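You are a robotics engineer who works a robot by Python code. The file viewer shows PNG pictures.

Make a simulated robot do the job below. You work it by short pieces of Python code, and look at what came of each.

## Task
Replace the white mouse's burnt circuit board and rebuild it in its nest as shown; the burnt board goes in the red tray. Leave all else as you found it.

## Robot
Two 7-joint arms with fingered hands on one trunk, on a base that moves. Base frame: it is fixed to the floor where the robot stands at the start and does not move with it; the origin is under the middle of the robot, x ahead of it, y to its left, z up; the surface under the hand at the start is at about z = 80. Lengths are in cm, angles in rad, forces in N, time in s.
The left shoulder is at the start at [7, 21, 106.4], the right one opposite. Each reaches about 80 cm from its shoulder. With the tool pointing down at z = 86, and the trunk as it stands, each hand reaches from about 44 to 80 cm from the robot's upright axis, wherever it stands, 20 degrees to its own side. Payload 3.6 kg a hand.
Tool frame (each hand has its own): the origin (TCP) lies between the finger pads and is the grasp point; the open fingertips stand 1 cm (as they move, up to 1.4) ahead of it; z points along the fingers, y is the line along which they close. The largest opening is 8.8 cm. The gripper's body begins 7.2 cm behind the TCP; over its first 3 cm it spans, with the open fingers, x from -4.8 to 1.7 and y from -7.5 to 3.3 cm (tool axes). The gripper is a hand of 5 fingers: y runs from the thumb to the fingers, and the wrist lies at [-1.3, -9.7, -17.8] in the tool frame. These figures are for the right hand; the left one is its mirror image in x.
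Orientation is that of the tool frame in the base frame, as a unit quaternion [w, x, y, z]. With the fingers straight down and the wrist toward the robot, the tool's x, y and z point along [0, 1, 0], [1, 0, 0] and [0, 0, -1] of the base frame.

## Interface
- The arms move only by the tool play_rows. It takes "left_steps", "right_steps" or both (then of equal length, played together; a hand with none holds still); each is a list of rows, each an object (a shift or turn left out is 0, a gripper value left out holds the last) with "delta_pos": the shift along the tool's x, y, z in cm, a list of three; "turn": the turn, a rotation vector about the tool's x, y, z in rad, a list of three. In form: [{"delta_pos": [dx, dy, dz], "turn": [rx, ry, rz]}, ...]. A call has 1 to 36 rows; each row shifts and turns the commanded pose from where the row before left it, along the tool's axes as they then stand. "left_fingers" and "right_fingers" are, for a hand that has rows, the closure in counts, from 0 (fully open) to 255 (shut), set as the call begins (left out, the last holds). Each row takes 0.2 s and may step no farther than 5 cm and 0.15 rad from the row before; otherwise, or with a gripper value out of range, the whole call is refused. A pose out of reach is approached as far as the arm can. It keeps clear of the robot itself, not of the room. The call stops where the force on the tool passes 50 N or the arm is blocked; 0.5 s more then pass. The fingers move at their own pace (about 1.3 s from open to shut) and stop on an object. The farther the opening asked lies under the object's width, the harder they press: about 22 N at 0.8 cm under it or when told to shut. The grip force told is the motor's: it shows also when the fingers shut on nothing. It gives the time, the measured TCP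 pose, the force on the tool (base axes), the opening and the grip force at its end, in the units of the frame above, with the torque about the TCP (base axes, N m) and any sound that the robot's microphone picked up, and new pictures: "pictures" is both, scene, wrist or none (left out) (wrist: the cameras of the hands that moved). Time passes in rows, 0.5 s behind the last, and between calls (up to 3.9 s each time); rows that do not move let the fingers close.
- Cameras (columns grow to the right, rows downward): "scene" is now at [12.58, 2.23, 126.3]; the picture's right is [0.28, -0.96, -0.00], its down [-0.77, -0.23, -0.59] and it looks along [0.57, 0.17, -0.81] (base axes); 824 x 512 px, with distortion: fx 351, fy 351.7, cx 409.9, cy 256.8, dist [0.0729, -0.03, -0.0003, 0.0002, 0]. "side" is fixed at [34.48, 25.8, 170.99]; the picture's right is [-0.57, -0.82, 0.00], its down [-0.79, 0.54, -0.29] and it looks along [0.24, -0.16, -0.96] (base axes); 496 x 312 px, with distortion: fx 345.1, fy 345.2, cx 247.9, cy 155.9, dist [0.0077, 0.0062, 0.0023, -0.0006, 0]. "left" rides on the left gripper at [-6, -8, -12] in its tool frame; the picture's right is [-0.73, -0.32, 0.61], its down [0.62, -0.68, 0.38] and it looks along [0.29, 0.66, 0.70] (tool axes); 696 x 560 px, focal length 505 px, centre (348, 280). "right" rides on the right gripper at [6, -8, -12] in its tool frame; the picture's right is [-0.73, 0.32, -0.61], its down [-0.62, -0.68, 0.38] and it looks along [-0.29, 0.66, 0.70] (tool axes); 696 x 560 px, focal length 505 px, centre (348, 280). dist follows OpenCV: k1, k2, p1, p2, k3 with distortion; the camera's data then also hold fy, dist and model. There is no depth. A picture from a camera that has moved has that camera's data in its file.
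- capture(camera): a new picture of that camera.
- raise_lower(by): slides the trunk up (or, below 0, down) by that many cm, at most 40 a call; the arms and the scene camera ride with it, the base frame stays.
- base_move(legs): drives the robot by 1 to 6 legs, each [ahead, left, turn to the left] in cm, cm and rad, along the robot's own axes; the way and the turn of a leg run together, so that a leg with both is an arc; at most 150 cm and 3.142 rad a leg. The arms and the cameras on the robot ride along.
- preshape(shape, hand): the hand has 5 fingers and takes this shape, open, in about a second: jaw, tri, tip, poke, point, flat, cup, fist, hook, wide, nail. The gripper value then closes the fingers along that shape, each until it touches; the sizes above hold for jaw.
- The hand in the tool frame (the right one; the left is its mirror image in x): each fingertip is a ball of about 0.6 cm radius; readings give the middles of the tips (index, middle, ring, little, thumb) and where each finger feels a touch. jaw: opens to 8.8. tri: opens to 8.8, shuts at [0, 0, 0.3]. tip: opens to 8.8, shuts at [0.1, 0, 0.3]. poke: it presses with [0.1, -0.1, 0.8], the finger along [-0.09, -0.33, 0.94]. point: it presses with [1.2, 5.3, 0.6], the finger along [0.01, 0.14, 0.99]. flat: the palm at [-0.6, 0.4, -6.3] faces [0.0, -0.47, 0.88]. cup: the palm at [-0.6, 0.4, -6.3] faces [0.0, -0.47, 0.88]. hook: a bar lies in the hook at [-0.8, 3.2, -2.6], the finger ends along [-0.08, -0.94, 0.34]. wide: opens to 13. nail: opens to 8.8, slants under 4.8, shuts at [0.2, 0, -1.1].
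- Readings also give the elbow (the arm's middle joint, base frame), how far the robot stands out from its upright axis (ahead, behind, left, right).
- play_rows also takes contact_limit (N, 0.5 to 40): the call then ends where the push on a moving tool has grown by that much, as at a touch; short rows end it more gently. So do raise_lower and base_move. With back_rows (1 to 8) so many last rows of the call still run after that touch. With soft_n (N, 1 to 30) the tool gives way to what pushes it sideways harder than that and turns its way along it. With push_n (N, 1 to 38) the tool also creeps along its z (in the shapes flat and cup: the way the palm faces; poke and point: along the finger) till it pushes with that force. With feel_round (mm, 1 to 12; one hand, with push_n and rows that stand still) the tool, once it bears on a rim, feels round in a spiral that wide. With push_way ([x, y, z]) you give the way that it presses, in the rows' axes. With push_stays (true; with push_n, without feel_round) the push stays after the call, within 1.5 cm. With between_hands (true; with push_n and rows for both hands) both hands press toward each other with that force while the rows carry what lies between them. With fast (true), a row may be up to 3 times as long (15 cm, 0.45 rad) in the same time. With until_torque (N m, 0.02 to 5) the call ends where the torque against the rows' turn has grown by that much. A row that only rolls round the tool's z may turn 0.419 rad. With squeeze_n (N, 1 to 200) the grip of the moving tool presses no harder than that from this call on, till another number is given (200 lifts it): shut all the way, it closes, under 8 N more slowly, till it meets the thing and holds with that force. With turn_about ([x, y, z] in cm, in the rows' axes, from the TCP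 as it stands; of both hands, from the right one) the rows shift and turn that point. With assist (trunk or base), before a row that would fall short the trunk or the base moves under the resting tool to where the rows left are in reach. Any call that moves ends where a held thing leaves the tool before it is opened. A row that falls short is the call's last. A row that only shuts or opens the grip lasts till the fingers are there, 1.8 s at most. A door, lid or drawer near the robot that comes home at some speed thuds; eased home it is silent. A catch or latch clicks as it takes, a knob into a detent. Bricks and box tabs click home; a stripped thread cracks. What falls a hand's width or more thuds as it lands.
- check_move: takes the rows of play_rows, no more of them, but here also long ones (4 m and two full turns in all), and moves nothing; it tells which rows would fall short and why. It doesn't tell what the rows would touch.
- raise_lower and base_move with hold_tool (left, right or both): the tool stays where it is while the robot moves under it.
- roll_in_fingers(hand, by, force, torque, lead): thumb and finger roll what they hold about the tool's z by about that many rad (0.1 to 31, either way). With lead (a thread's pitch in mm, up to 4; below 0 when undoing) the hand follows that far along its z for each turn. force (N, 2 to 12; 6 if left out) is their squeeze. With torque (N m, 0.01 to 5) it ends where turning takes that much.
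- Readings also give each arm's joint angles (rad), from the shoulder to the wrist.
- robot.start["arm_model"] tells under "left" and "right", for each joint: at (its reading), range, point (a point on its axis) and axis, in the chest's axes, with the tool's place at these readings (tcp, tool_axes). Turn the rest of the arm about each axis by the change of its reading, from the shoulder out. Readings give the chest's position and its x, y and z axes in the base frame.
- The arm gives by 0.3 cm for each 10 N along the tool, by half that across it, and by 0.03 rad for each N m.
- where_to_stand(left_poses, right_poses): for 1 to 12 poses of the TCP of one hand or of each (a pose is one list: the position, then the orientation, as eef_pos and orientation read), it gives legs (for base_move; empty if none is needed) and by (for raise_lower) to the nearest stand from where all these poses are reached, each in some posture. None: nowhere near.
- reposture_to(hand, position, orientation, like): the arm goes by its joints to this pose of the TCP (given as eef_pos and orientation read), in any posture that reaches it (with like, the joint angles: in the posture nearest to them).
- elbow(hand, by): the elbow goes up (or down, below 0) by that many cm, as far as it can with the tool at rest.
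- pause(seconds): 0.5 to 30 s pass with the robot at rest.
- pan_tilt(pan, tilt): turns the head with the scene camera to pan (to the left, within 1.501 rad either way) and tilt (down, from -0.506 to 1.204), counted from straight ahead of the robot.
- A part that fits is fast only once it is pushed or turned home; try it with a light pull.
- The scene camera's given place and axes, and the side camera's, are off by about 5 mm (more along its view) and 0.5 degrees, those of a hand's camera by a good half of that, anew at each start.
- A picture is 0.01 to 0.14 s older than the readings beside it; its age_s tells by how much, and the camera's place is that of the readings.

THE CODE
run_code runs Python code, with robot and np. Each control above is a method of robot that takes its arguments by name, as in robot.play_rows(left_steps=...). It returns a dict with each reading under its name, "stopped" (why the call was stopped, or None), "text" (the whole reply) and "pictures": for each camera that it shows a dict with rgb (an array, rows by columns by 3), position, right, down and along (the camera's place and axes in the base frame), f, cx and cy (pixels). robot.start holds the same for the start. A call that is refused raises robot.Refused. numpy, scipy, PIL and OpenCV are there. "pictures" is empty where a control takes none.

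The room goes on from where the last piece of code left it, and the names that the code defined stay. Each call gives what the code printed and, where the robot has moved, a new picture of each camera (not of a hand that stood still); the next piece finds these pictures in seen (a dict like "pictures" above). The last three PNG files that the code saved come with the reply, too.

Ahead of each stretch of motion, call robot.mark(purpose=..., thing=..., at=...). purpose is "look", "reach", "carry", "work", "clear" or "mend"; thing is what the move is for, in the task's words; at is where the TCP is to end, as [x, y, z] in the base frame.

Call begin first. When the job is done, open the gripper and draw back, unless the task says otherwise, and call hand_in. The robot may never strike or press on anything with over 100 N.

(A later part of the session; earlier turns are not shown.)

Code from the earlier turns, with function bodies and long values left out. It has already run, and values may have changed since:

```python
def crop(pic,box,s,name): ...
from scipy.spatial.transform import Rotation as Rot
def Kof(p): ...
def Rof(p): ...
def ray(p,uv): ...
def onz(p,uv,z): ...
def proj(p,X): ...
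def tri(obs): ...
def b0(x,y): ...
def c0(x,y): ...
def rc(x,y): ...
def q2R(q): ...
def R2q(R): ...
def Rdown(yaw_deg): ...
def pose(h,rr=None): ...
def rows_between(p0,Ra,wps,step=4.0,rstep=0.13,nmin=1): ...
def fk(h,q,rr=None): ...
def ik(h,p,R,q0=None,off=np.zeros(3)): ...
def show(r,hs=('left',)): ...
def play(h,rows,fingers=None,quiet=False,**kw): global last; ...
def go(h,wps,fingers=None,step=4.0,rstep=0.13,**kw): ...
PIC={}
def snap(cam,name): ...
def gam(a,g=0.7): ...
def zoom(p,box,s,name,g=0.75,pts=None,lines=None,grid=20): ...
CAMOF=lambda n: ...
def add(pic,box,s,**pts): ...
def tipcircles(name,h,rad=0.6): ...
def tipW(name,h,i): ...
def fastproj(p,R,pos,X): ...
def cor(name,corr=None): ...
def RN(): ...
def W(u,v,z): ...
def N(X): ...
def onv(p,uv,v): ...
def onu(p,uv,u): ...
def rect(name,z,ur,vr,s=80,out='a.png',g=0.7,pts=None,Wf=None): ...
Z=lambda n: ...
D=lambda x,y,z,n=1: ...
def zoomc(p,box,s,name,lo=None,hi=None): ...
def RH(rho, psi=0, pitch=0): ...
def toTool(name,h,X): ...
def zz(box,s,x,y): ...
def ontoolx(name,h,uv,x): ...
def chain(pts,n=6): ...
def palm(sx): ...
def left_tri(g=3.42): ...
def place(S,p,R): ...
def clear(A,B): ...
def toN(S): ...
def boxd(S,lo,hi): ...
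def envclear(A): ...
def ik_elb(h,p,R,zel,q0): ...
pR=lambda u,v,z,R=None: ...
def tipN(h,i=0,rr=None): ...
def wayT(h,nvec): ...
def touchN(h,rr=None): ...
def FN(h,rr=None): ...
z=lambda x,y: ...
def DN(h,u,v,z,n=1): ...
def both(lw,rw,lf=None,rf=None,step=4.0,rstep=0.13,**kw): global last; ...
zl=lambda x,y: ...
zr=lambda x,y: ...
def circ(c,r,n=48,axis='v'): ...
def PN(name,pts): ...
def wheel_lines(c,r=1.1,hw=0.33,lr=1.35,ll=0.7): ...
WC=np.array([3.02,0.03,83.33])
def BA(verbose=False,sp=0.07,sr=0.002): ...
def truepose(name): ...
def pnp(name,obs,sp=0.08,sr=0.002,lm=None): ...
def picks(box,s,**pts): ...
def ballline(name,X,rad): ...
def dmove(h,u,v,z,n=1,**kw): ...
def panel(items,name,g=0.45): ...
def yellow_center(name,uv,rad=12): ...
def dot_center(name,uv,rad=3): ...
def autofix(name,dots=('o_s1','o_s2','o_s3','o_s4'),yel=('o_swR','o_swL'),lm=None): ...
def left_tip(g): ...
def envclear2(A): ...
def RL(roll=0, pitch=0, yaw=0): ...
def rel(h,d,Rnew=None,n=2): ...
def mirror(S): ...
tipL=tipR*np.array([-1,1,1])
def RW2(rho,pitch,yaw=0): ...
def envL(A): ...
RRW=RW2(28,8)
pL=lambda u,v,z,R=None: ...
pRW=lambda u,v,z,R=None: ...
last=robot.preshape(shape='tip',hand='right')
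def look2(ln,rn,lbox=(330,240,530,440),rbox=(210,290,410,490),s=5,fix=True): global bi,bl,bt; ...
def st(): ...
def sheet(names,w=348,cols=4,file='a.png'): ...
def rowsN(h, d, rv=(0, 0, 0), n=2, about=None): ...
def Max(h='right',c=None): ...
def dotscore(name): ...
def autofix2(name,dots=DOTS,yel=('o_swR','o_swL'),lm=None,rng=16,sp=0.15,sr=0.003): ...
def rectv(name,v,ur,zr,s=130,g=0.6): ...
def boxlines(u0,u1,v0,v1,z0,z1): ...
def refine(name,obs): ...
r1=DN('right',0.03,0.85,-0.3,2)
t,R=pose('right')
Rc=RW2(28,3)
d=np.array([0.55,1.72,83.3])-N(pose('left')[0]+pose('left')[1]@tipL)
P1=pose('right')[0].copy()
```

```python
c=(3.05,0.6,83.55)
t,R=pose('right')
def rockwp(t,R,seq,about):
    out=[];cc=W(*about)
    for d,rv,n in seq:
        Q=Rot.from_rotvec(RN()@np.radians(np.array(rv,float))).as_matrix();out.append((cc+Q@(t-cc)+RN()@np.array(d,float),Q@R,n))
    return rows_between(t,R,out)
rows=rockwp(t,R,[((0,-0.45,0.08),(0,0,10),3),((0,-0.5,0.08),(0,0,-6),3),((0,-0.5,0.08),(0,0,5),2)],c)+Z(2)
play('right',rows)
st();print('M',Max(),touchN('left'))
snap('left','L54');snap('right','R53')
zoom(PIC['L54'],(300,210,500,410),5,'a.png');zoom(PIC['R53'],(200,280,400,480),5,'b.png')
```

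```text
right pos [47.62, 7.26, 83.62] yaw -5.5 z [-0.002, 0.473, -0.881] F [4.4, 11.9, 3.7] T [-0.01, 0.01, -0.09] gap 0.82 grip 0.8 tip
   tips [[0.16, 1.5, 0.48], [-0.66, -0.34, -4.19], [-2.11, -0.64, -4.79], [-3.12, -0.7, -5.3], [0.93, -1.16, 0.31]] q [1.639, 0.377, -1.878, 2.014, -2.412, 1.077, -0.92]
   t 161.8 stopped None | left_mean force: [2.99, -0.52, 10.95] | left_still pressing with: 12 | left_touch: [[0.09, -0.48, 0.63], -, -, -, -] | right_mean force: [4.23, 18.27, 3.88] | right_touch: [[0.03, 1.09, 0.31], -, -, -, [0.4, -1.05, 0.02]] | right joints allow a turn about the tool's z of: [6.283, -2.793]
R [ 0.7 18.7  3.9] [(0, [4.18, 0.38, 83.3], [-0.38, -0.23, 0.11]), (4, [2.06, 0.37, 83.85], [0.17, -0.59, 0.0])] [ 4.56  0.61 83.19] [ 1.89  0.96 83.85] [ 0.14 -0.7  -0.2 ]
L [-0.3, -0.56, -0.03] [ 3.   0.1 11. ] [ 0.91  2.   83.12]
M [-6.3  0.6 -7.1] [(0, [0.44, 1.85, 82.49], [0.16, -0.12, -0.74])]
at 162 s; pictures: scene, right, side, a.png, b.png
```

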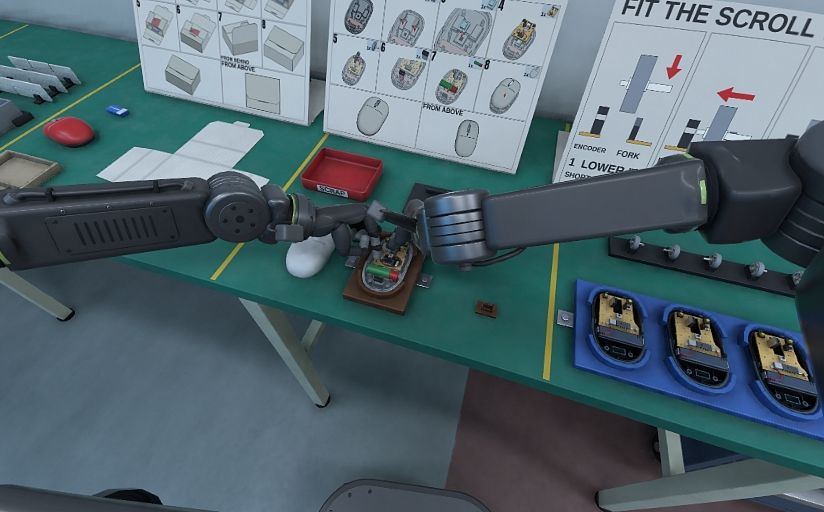

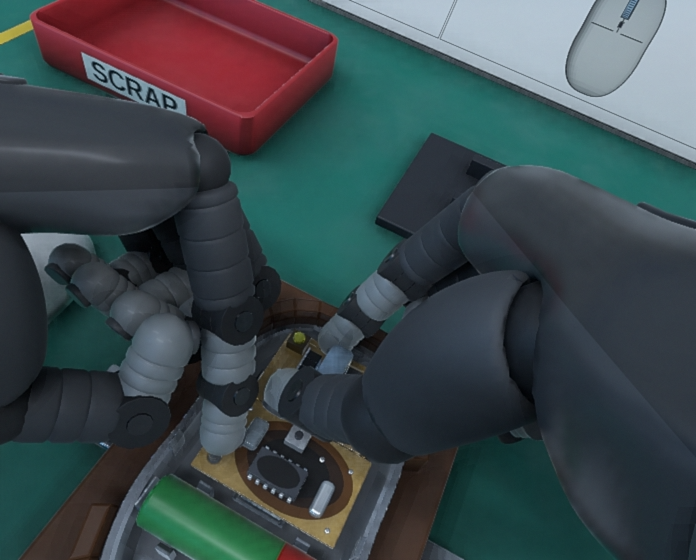

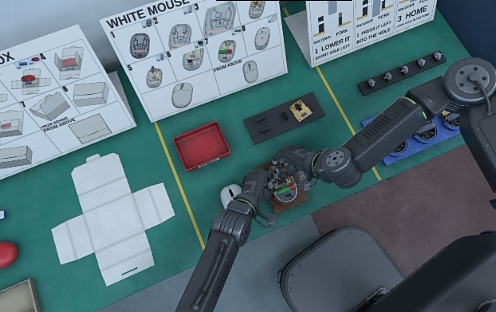

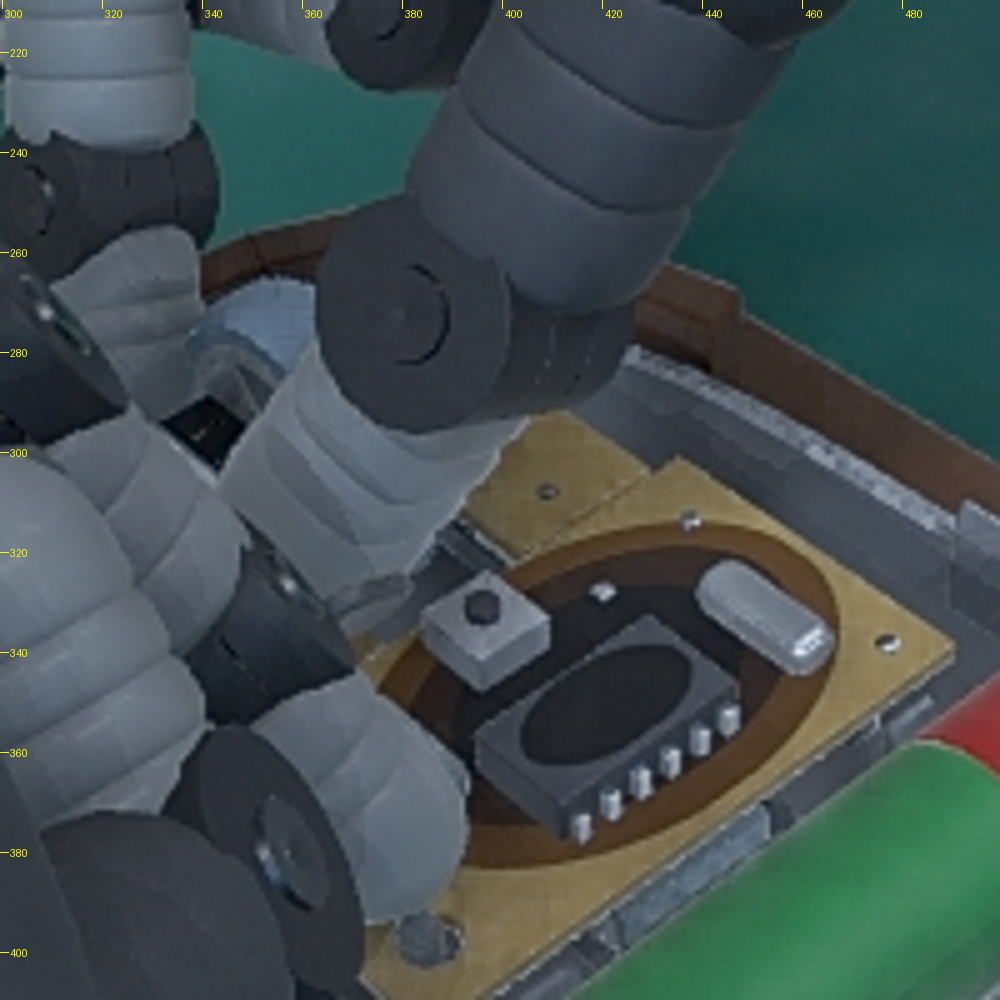

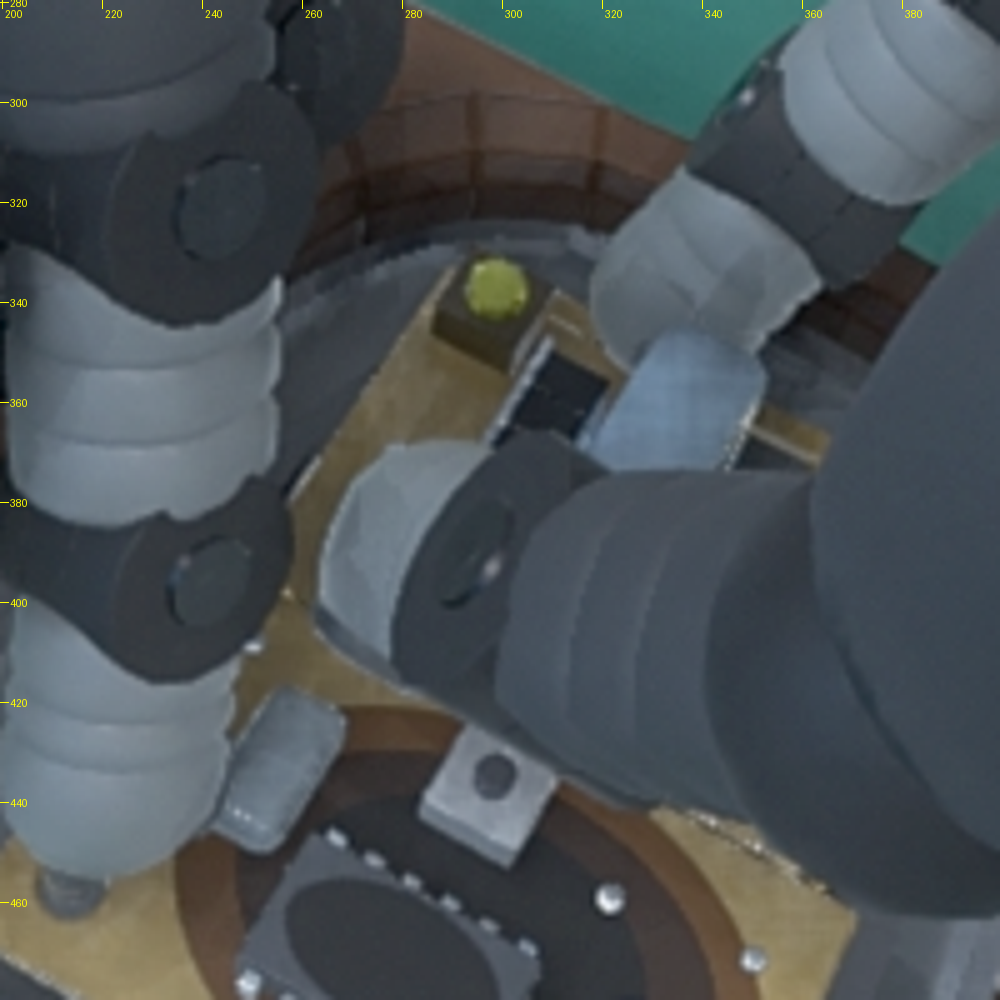

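```python
Q=Rot.from_rotvec([0,0,np.radians(5)]).as_matrix()
cmdp=P1+RN()@np.array([0.03,-1.15,-0.17]);cmdR=Q@Rc
print(N(cmdp).round(2),np.degrees(Rot.from_matrix(cmdR@pose('right')[1].T).as_rotvec()).round(1))
robot.mark(purpose="mend",thing="scroll wheel",at=[float(x) for x in pRW(3.02,0.12,83.64)])
pa=P1+RN()@np.array([0.03,-0.3,0.0])
play('right',rows_between(cmdp,cmdR,[(pa,Rc,2)]),quiet=True);print(FN('right').round(1))
play('right',rows_between(pa,Rc,[(pa+np.array([0,0,0.3]),RW2(28,6),2),(pRW(3.02,0.12,83.85),RRW,2),(pRW(3.02,0.12,83.66),RRW,1)]),fingers=184)
st()
snap('left','L55');snap('right','R54')
print(autofix2('L55'),autofix2('R54'))
tr,Rr=truepose('R54');bi=tr+Rr@np.array([0,1.85,0.3]);bt=tr+Rr@np.array([0,-1.85,0.25]);print(N(bi),N(bt))
for n,box,f in (('L55',(300,210,500,410),'a.png'),('R54',(200,280,400,480),'b.png')):
    zoom(PIC[n],box,5,f,lines=[ballline(n,bi,0.6),ballline(n,bt,0.7)]+[PN(n,l) for l in wheel_lines(WC,1.08,0.32)[:2]])
```

```text
[ 3.01 -0.35 83.65] [-0.1 -0.  -0.4]
[1.3 4.2 0.4]
right pos [47.56, 7.12, 83.74] yaw -10.6 z [-0.042, 0.48, -0.876] F [-0.9, 0.1, 0.2] T [0.01, -0.02, 0.0] gap 2.3 grip 0.1 tip
   tips [[0.03, 1.83, 0.41], [-0.64, -0.36, -4.04], [-2.1, -0.58, -4.72], [-3.13, -0.73, -5.18], [0.01, -1.93, 0.21]] q [1.634, 0.358, -1.84, 1.972, -2.293, 1.117, -0.904]
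   t 164.4 stopped None | left_still pressing with: 12 | left_touch: [[-0.05, -0.21, 0.58], -, -, -, -] | right joints allow a turn about the tool's z of: [2.269, -2.967]
R [-0.9 -0.1  0.2] [] [ 4.85  0.19 83.13] [ 1.16  0.05 83.84] [ 0.11 -0.84 -0.08]
L [-0.24, -0.42, 0.08] [-2.6  5.1 13.8] [ 0.63  1.9  83.23]
(array([8., 7.]), {'o_s1': [1.9, 0.3], 'o_l2': [-1.4, -0.3]}) (array([-7., 11.]), {'o_s1': [-0.1, 0.1], 'o_l2': [0.1, -0.1]})
[ 5.41 -0.02 83.16] [ 1.75 -0.05 83.75]
at 164 s; pictures: scene, right, side, a.png, b.png
```

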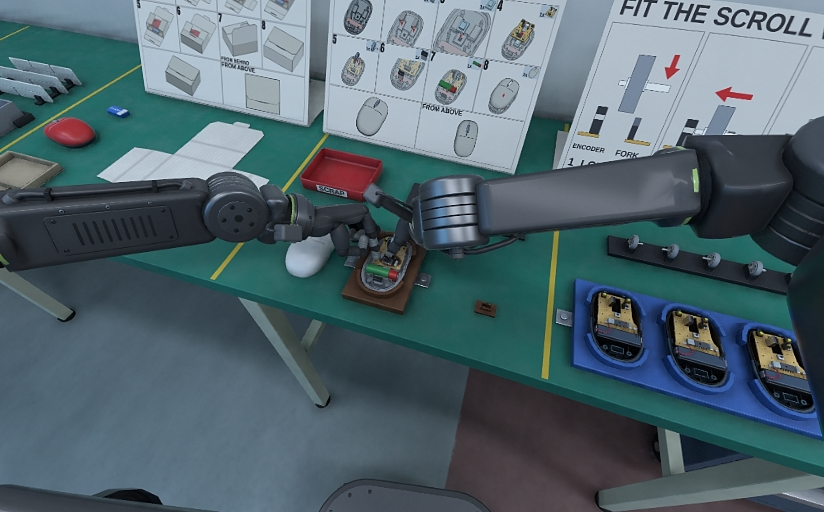

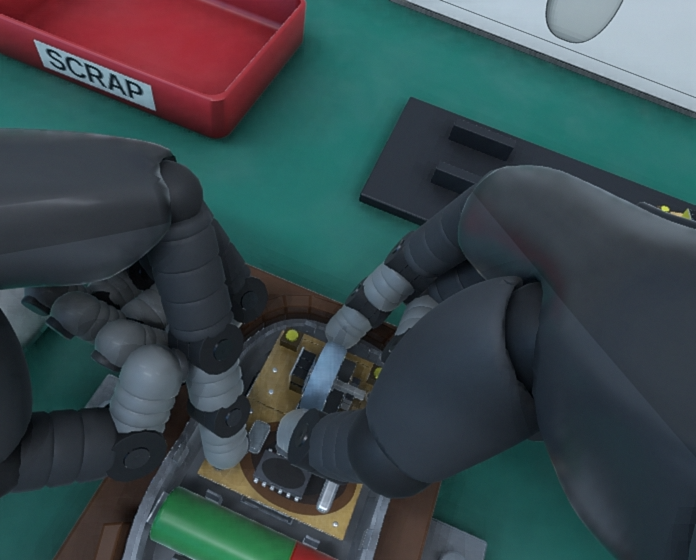

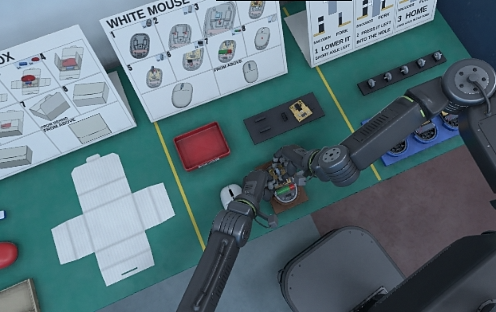

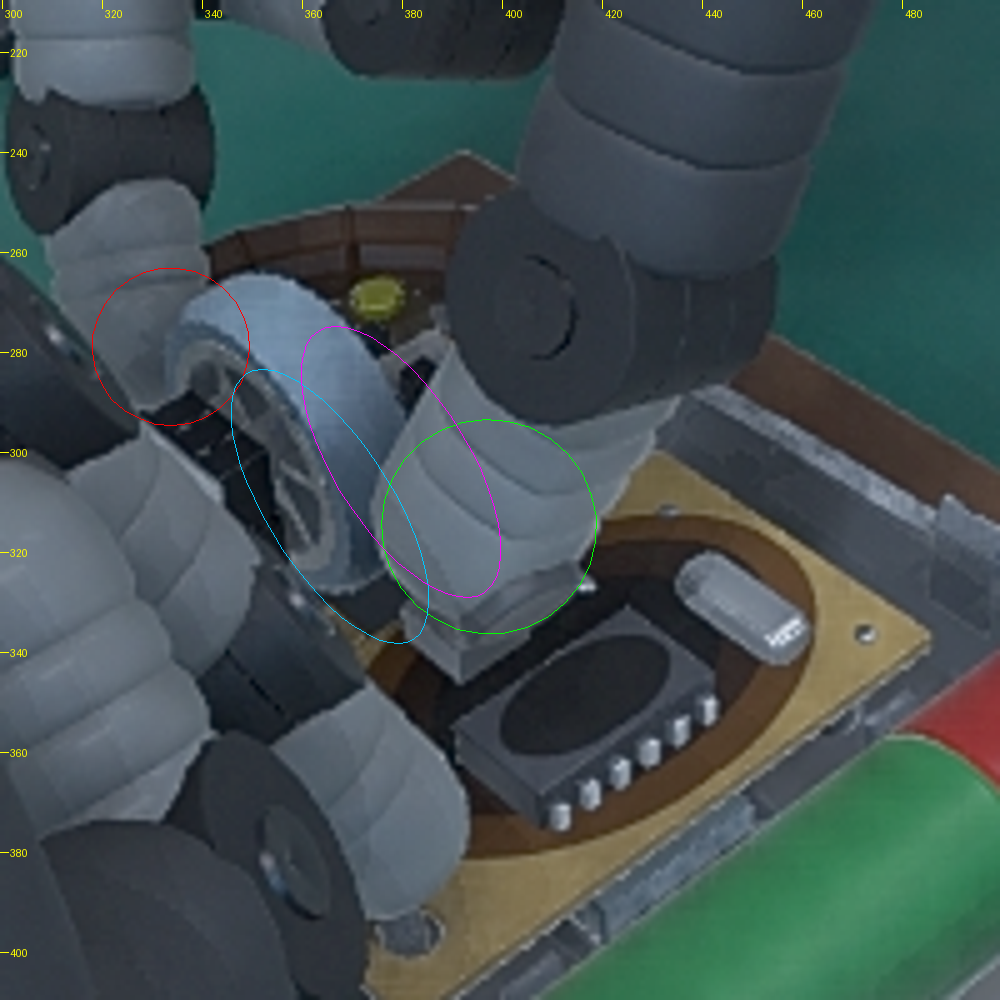

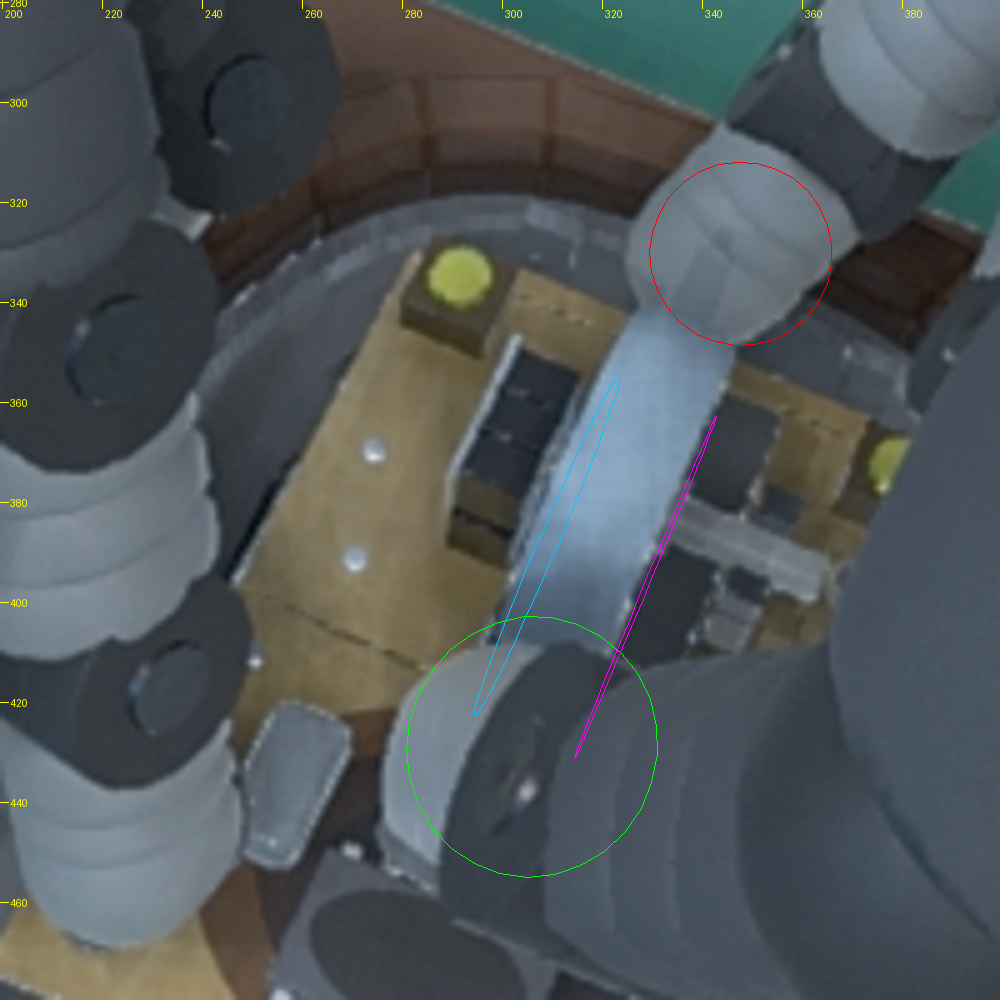

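```python
P1=pose('right')[0].copy()
robot.mark(purpose="work",thing="loosen the scroll wheel",at=[float(x) for x in P1])
play('right',Z(1),fingers=255,squeeze_n=20)
st()
if last['right_gripper_force']>14:
    play('right',DN('right',-0.45,0.6,-0.45,3));st();print('M',Max())
    play('right',DN('right',0.45,-0.6,0.45,2));st()
snap('left','L56');snap('right','R55')
zoom(PIC['L56'],(300,210,500,410),5,'a.png');zoom(PIC['R55'],(200,280,400,480),5,'b.png')
```

```text
right pos [47.66, 7.16, 83.76] yaw -10.6 z [-0.039, 0.48, -0.876] F [0.8, 0.0, 0.4] T [-0.03, -0.02, -0.02] gap 1.35 grip 20.3 tip
   tips [[0.04, 1.52, 0.39], [-0.76, -0.26, -4.44], [-2.05, -0.63, -5.1], [-2.98, -0.66, -5.62], [0.03, -1.38, 0.19]] q [1.634, 0.36, -1.84, 1.972, -2.292, 1.117, -0.904]
   t 165.6 stopped None | left_mean force: [-3.73, 7.15, 13.23] | left_still pressing with: 12 | left_touch: [[-0.01, -0.02, 0.71], -, -, -, -] | right_mean force: [0.99, -0.36, 0.45] | right_touch: [[0.0, 1.23, 0.4], -, -, -, [-0.08, -1.01, 0.26]] | right joints allow a turn about the tool's z of: [2.269, -2.967]
R [ 1.  -0.2  0.4] [(0, [4.35, 0.21, 83.23], [-0.29, -0.03, 0.01]), (4, [2.15, 0.06, 83.64], [0.35, -0.06, -0.16])] [ 4.64  0.24 83.22] [ 1.8   0.13 83.81] [0.09 0.06 0.02]
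L [-0.27, -0.16, 0.24] [-5.   6.3 13.2] [ 0.43  1.99 83.29]
right pos [47.59, 7.5, 83.83] yaw -11.0 z [-0.034, 0.478, -0.877] F [3.0, -11.1, 9.3] T [-0.09, -0.11, -0.07] gap 1.39 grip 19.7 tip
   tips [[0.07, 1.65, 0.43], [-0.71, -0.14, -4.96], [-2.14, -0.48, -5.54], [-3.12, -0.58, -5.97], [-0.1, -1.32, 0.23]] q [1.632, 0.344, -1.838, 1.965, -2.299, 1.129, -0.894]
   t 166.6 stopped None | left_still pressing with: 12 | left_touch: [[-0.05, -0.02, 0.78], -, -, -, -] | right_touch: [[-0.09, 1.37, 0.51], -, -, -, [-0.24, -0.94, 0.21]] | right joints allow a turn about the tool's z of: [2.269, -2.967]
R [  5.  -10.3   9.3] [(0, [4.34, 0.49, 83.15], [-0.3, -0.1, -0.1]), (4, [2.08, 0.22, 83.67], [0.37, -0.13, -0.1])] [ 4.64  0.6  83.25] [ 1.71  0.36 83.77] [-0.04  0.38  0.09]
L [-0.27, -0.16, 0.24] [-7.9 10.9 12.6] [ 0.4   2.   83.31]
M [  1.3 -10.3  -8.9]
right pos [47.42, 7.2, 83.91] yaw -10.7 z [-0.037, 0.481, -0.876] F [3.4, -2.3, 3.9] T [0.06, -0.04, 0.01] gap 1.39 grip 19.9 tip
   tips [[0.06, 1.46, 0.38], [-0.71, -0.14, -4.96], [-2.14, -0.48, -5.54], [-3.12, -0.58, -5.97], [-0.04, -1.25, 0.25]] q [1.632, 0.36, -1.838, 1.974, -2.295, 1.119, -0.902]
   t 167.6 stopped None | left_still pressing with: 12 | left_touch: [[-0.09, 0.26, 0.68], -, -, -, -] | right_touch: [[0.05, 1.33, 0.5], -, -, -, [0.01, -0.84, 0.25]] | right joints allow a turn about the tool's z of: [2.269, -2.967]
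R [ 3.8 -1.6  3.9] [(0, [4.2, 0.29, 83.31], [-0.14, 0.05, -0.09]), (4, [2.08, 0.13, 83.82], [0.41, 0.05, -0.04])] [ 4.34  0.25 83.4 ] [ 1.67  0.09 83.85] [-0.15  0.05  0.17]
L [-0.18, -0.09, 0.18] [-8.8  9.1 14.1] [ 0.34  2.1  83.24]
at 168 s; pictures: scene, right, side, a.png, b.png
```

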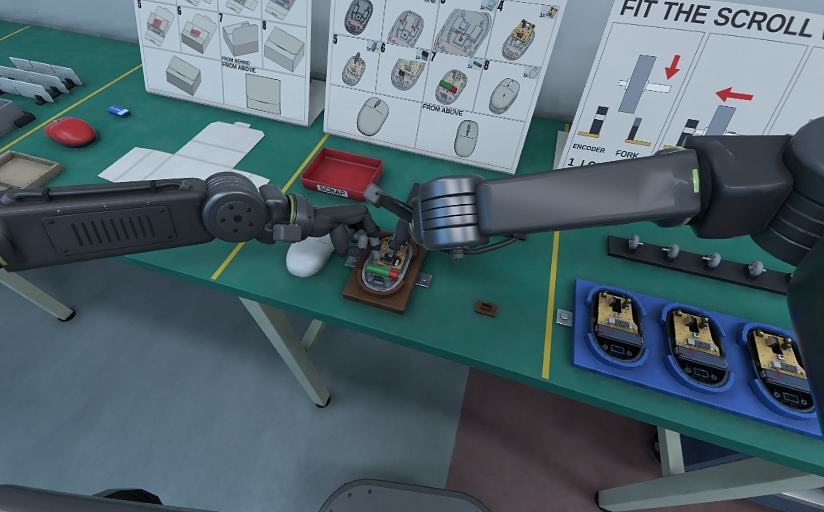

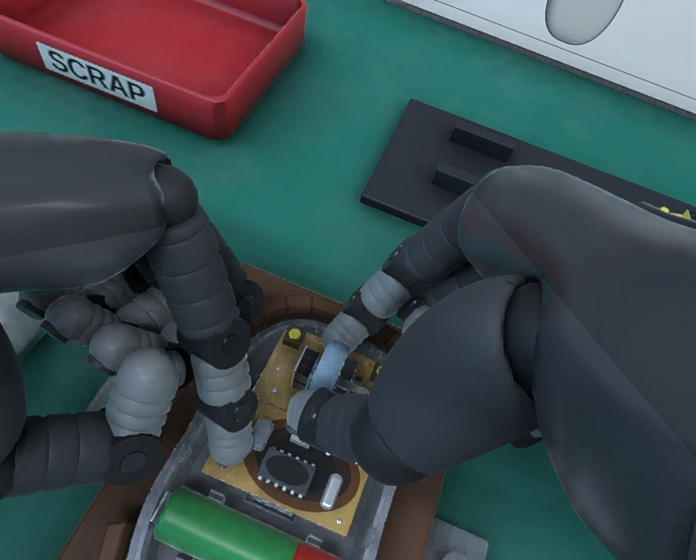

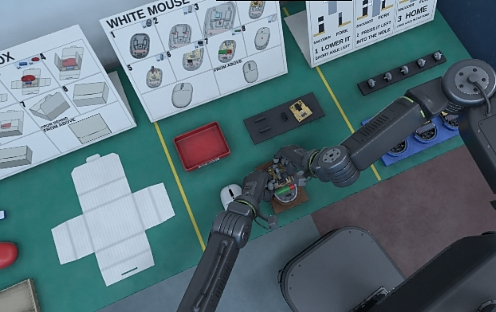

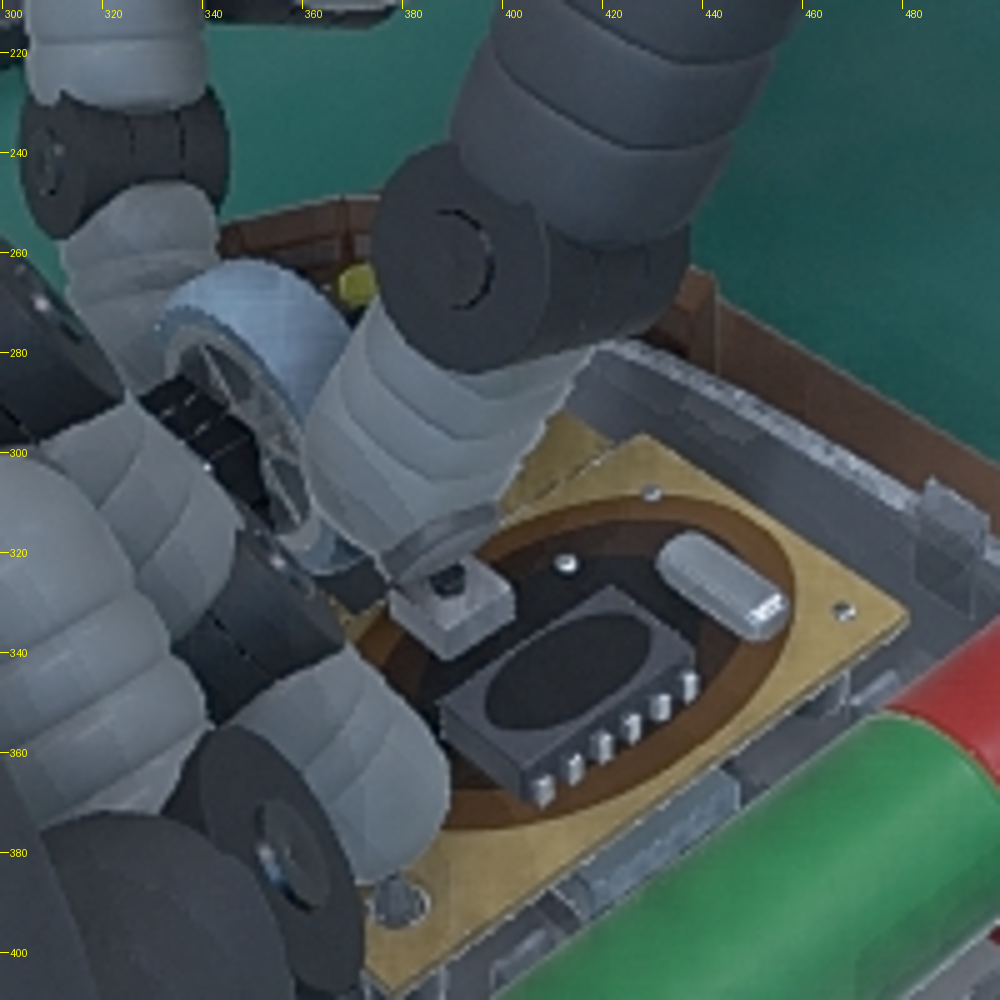

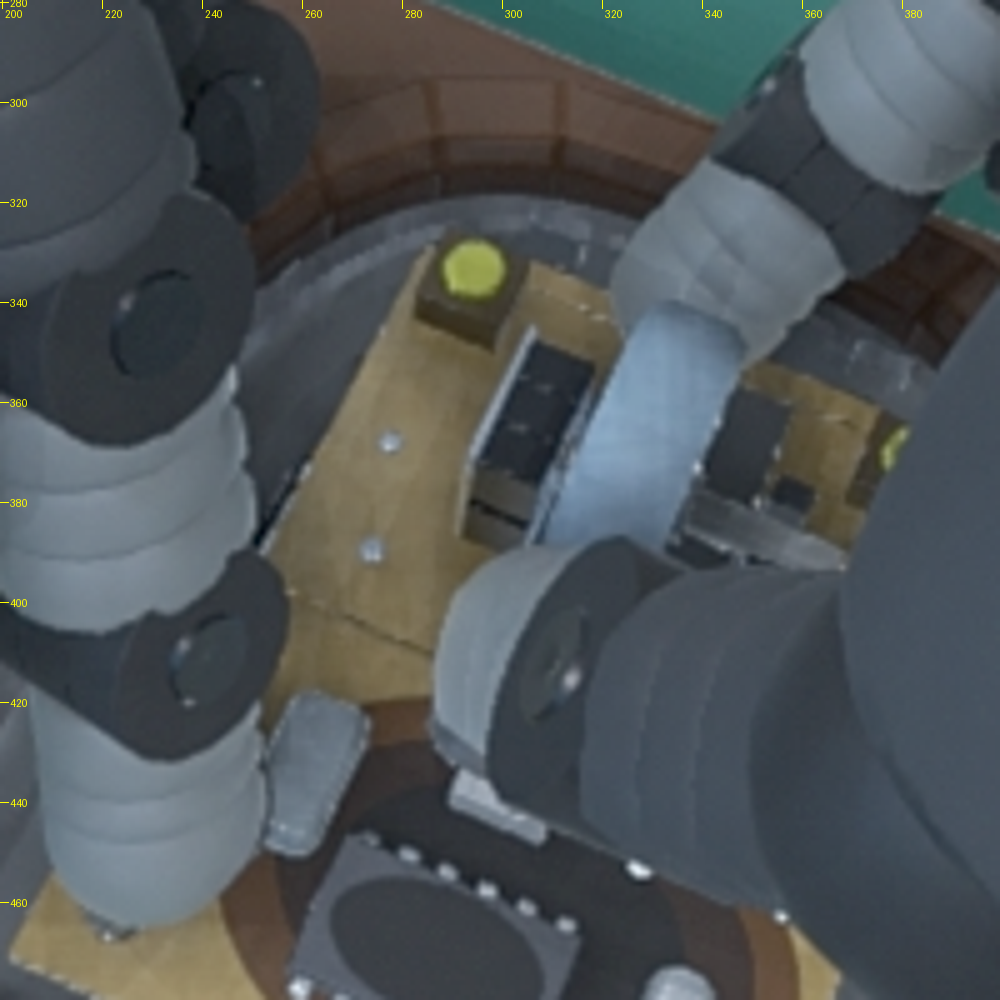

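```python
robot.mark(purpose="work",thing="hold the burnt board down",at=[float(x) for x in pL(2.65,1.6,83.2)])
play('left',DN('left',-0.2,0.45,0.9,2)+DN('left',1.9,-0.05,0.1,3),quiet=True)
print(tipN('left').round(2),N(pose('left')[0]).round(2),FN('left').round(1),FN('right').round(1))
d=np.array([2.62,1.6,83.3])-N(pose('left')[0]+pose('left')[1]@tipL)
print(d.round(2))
play('left',DN('left',*d,2)+Z(5),push_n=24,push_way=wayT('left',[0,0,-1]),push_stays=True,quiet=True)
print(FN('left').round(1),touchN('left'),tipN('left').round(2),last['left_fingertips'][0])
st()
snap('left','L57');snap('right','R56')
zoom(PIC['L57'],(330,240,530,440),5,'a.png');zoom(PIC['R56'],(200,280,400,480),5,'b.png')
```

```text
[ 2.7   1.75 83.56] [ 2.31  2.21 83.78] [0.2 0.2 0. ] [0.1 0.4 3.5]
[ 0.51 -0.3  -0.39]
[-0.2  0.6 24.7] [(0, [2.69, 1.62, 82.35], [0.37, -0.17, -0.72])] [ 2.32  1.79 83.07] [-0.27, -0.43, 0.09]
R [3.  1.9 2.6] [(0, [4.1, 0.06, 83.5], [-0.3, -0.04, 0.01]), (4, [1.96, 0.07, 83.94], [0.24, 0.18, -0.09])] [ 4.4   0.1  83.48] [ 1.72 -0.11 84.03] [-0.09 -0.09  0.26]
L [-0.27, -0.43, 0.09] [-0.2  0.6 24.7] [ 2.82  1.9  83.05]
at 171 s; pictures: scene, left, side, a.png, b.png
```

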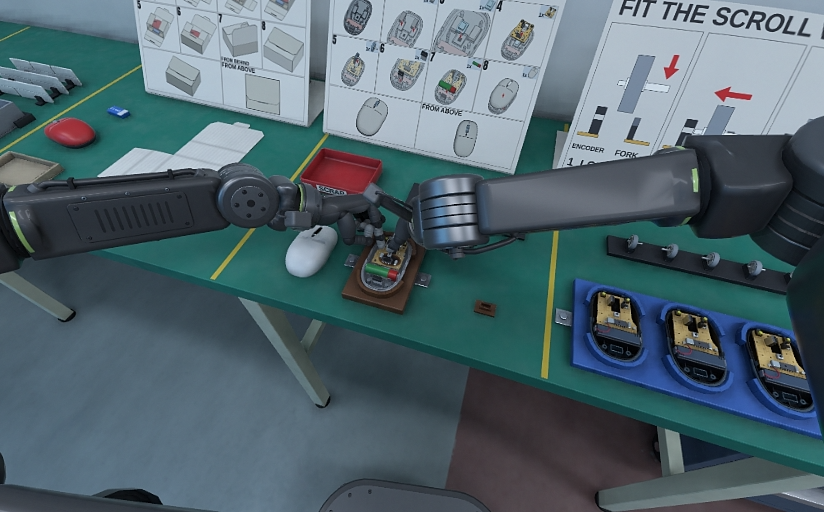

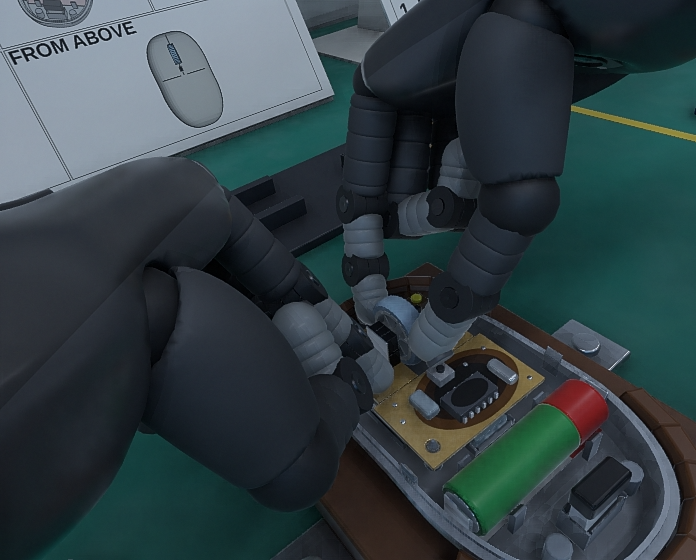

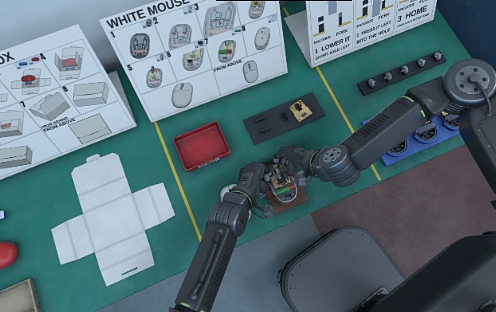

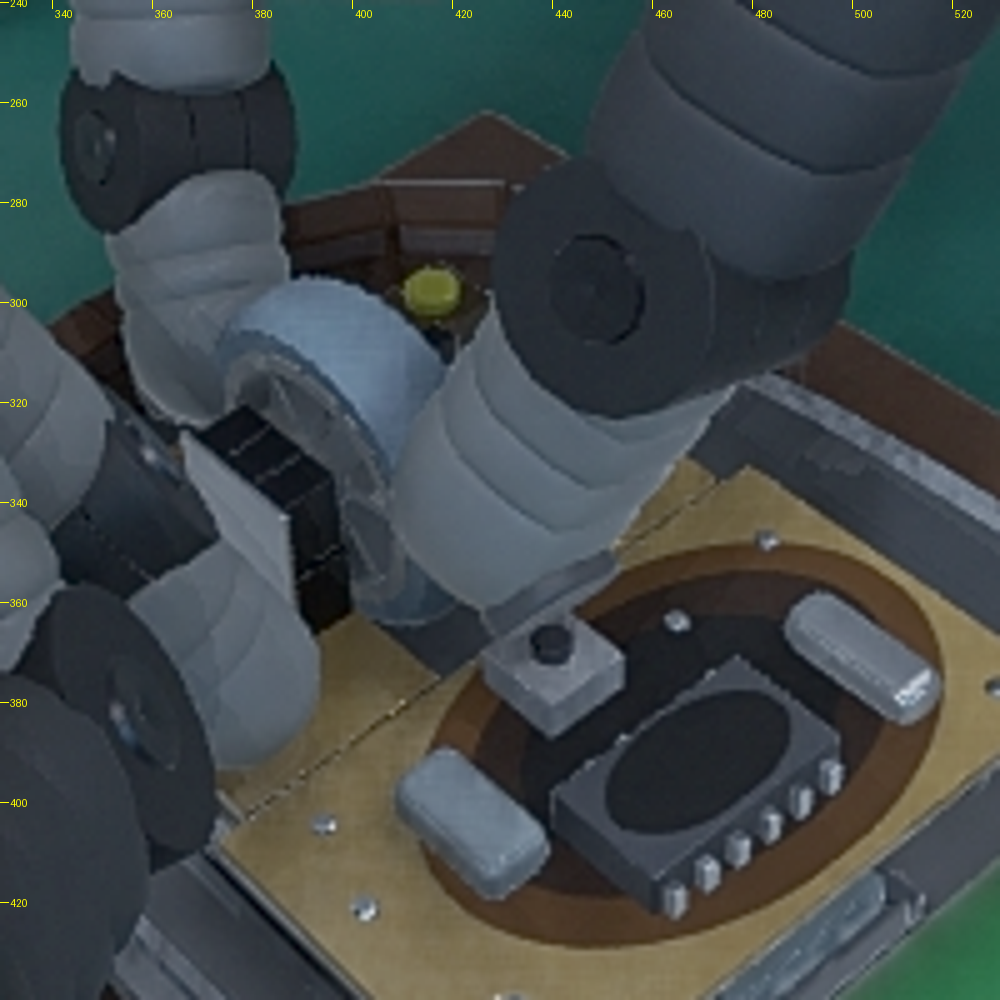

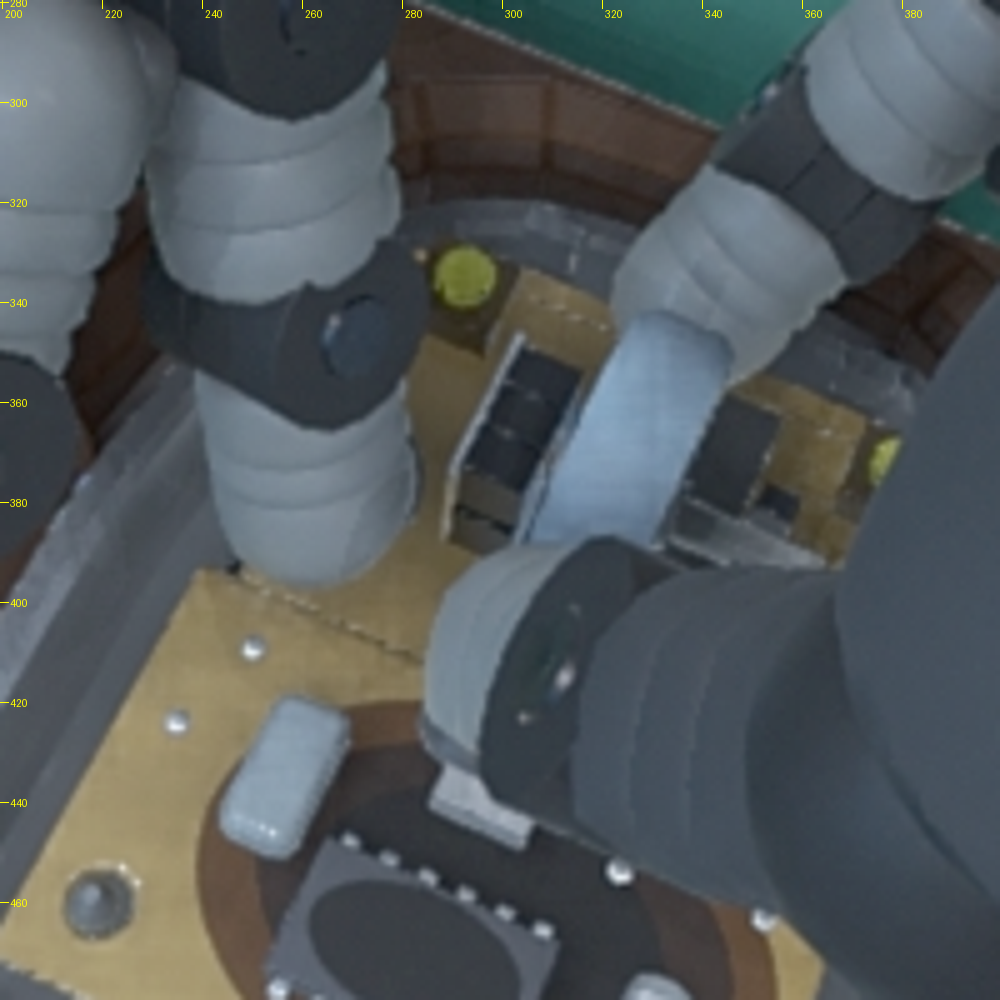

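```python
robot.mark(purpose="work",thing="pull the scroll wheel off the burnt board",at=[float(x) for x in P1+RN()@np.array([0,-0.5,0.9])])
play('right',DN('right',0.1,-0.5,0.85,3))
st();print('M',Max())
snap('left','L58');snap('right','R57')
zoom(PIC['L58'],(330,240,530,440),5,'a.png');zoom(PIC['R57'],(200,280,400,480),5,'b.png')
```

```text
right pos [47.56, 6.39, 84.89] yaw -11.0 z [-0.033, 0.481, -0.876] F [1.1, -2.4, 1.5] T [-0.02, 0.02, -0.02] gap 0.03 grip 4.8 tip
   tips [[0.08, 0.69, 0.41], [-0.76, -0.29, -4.03], [-2.13, -0.61, -4.73], [-2.99, -0.75, -5.21], [-0.03, -0.57, 0.39]] q [1.653, 0.382, -1.827, 1.99, -2.271, 1.124, -0.92]
   t 172.7 stopped stopped in row 3 (right hand): the held thing left the tool; the commanded pose is now the measured one | left_still pressing with: 24 | left_touch: [[0.2, -0.18, 0.71], -, -, -, -] | right_touch: [[0.12, 0.78, 0.96], -, -, -, [0.19, -0.43, 0.8]] | right joints allow a turn about the tool's z of: [2.269, -2.967] | stopped in row 3 (right hand): the held thing left the tool; the commanded pose is now the measured one
R [ 1.5 -2.1  1.5] [(0, [3.89, -0.21, 83.99], [0.02, 0.29, -0.48]), (4, [2.72, -0.22, 84.34], [0.1, 0.39, -0.28])] [ 3.87 -0.5  84.47] [ 2.62 -0.6  84.61] [ 0.14 -0.72  1.15]
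L [-0.23, -0.21, 0.04] [-5.2  3.4 24.7] [ 2.82  1.95 83.23]
M [-0.2  3.7 -1.2]
at 173 s; pictures: scene, right, side, a.png, b.png
```

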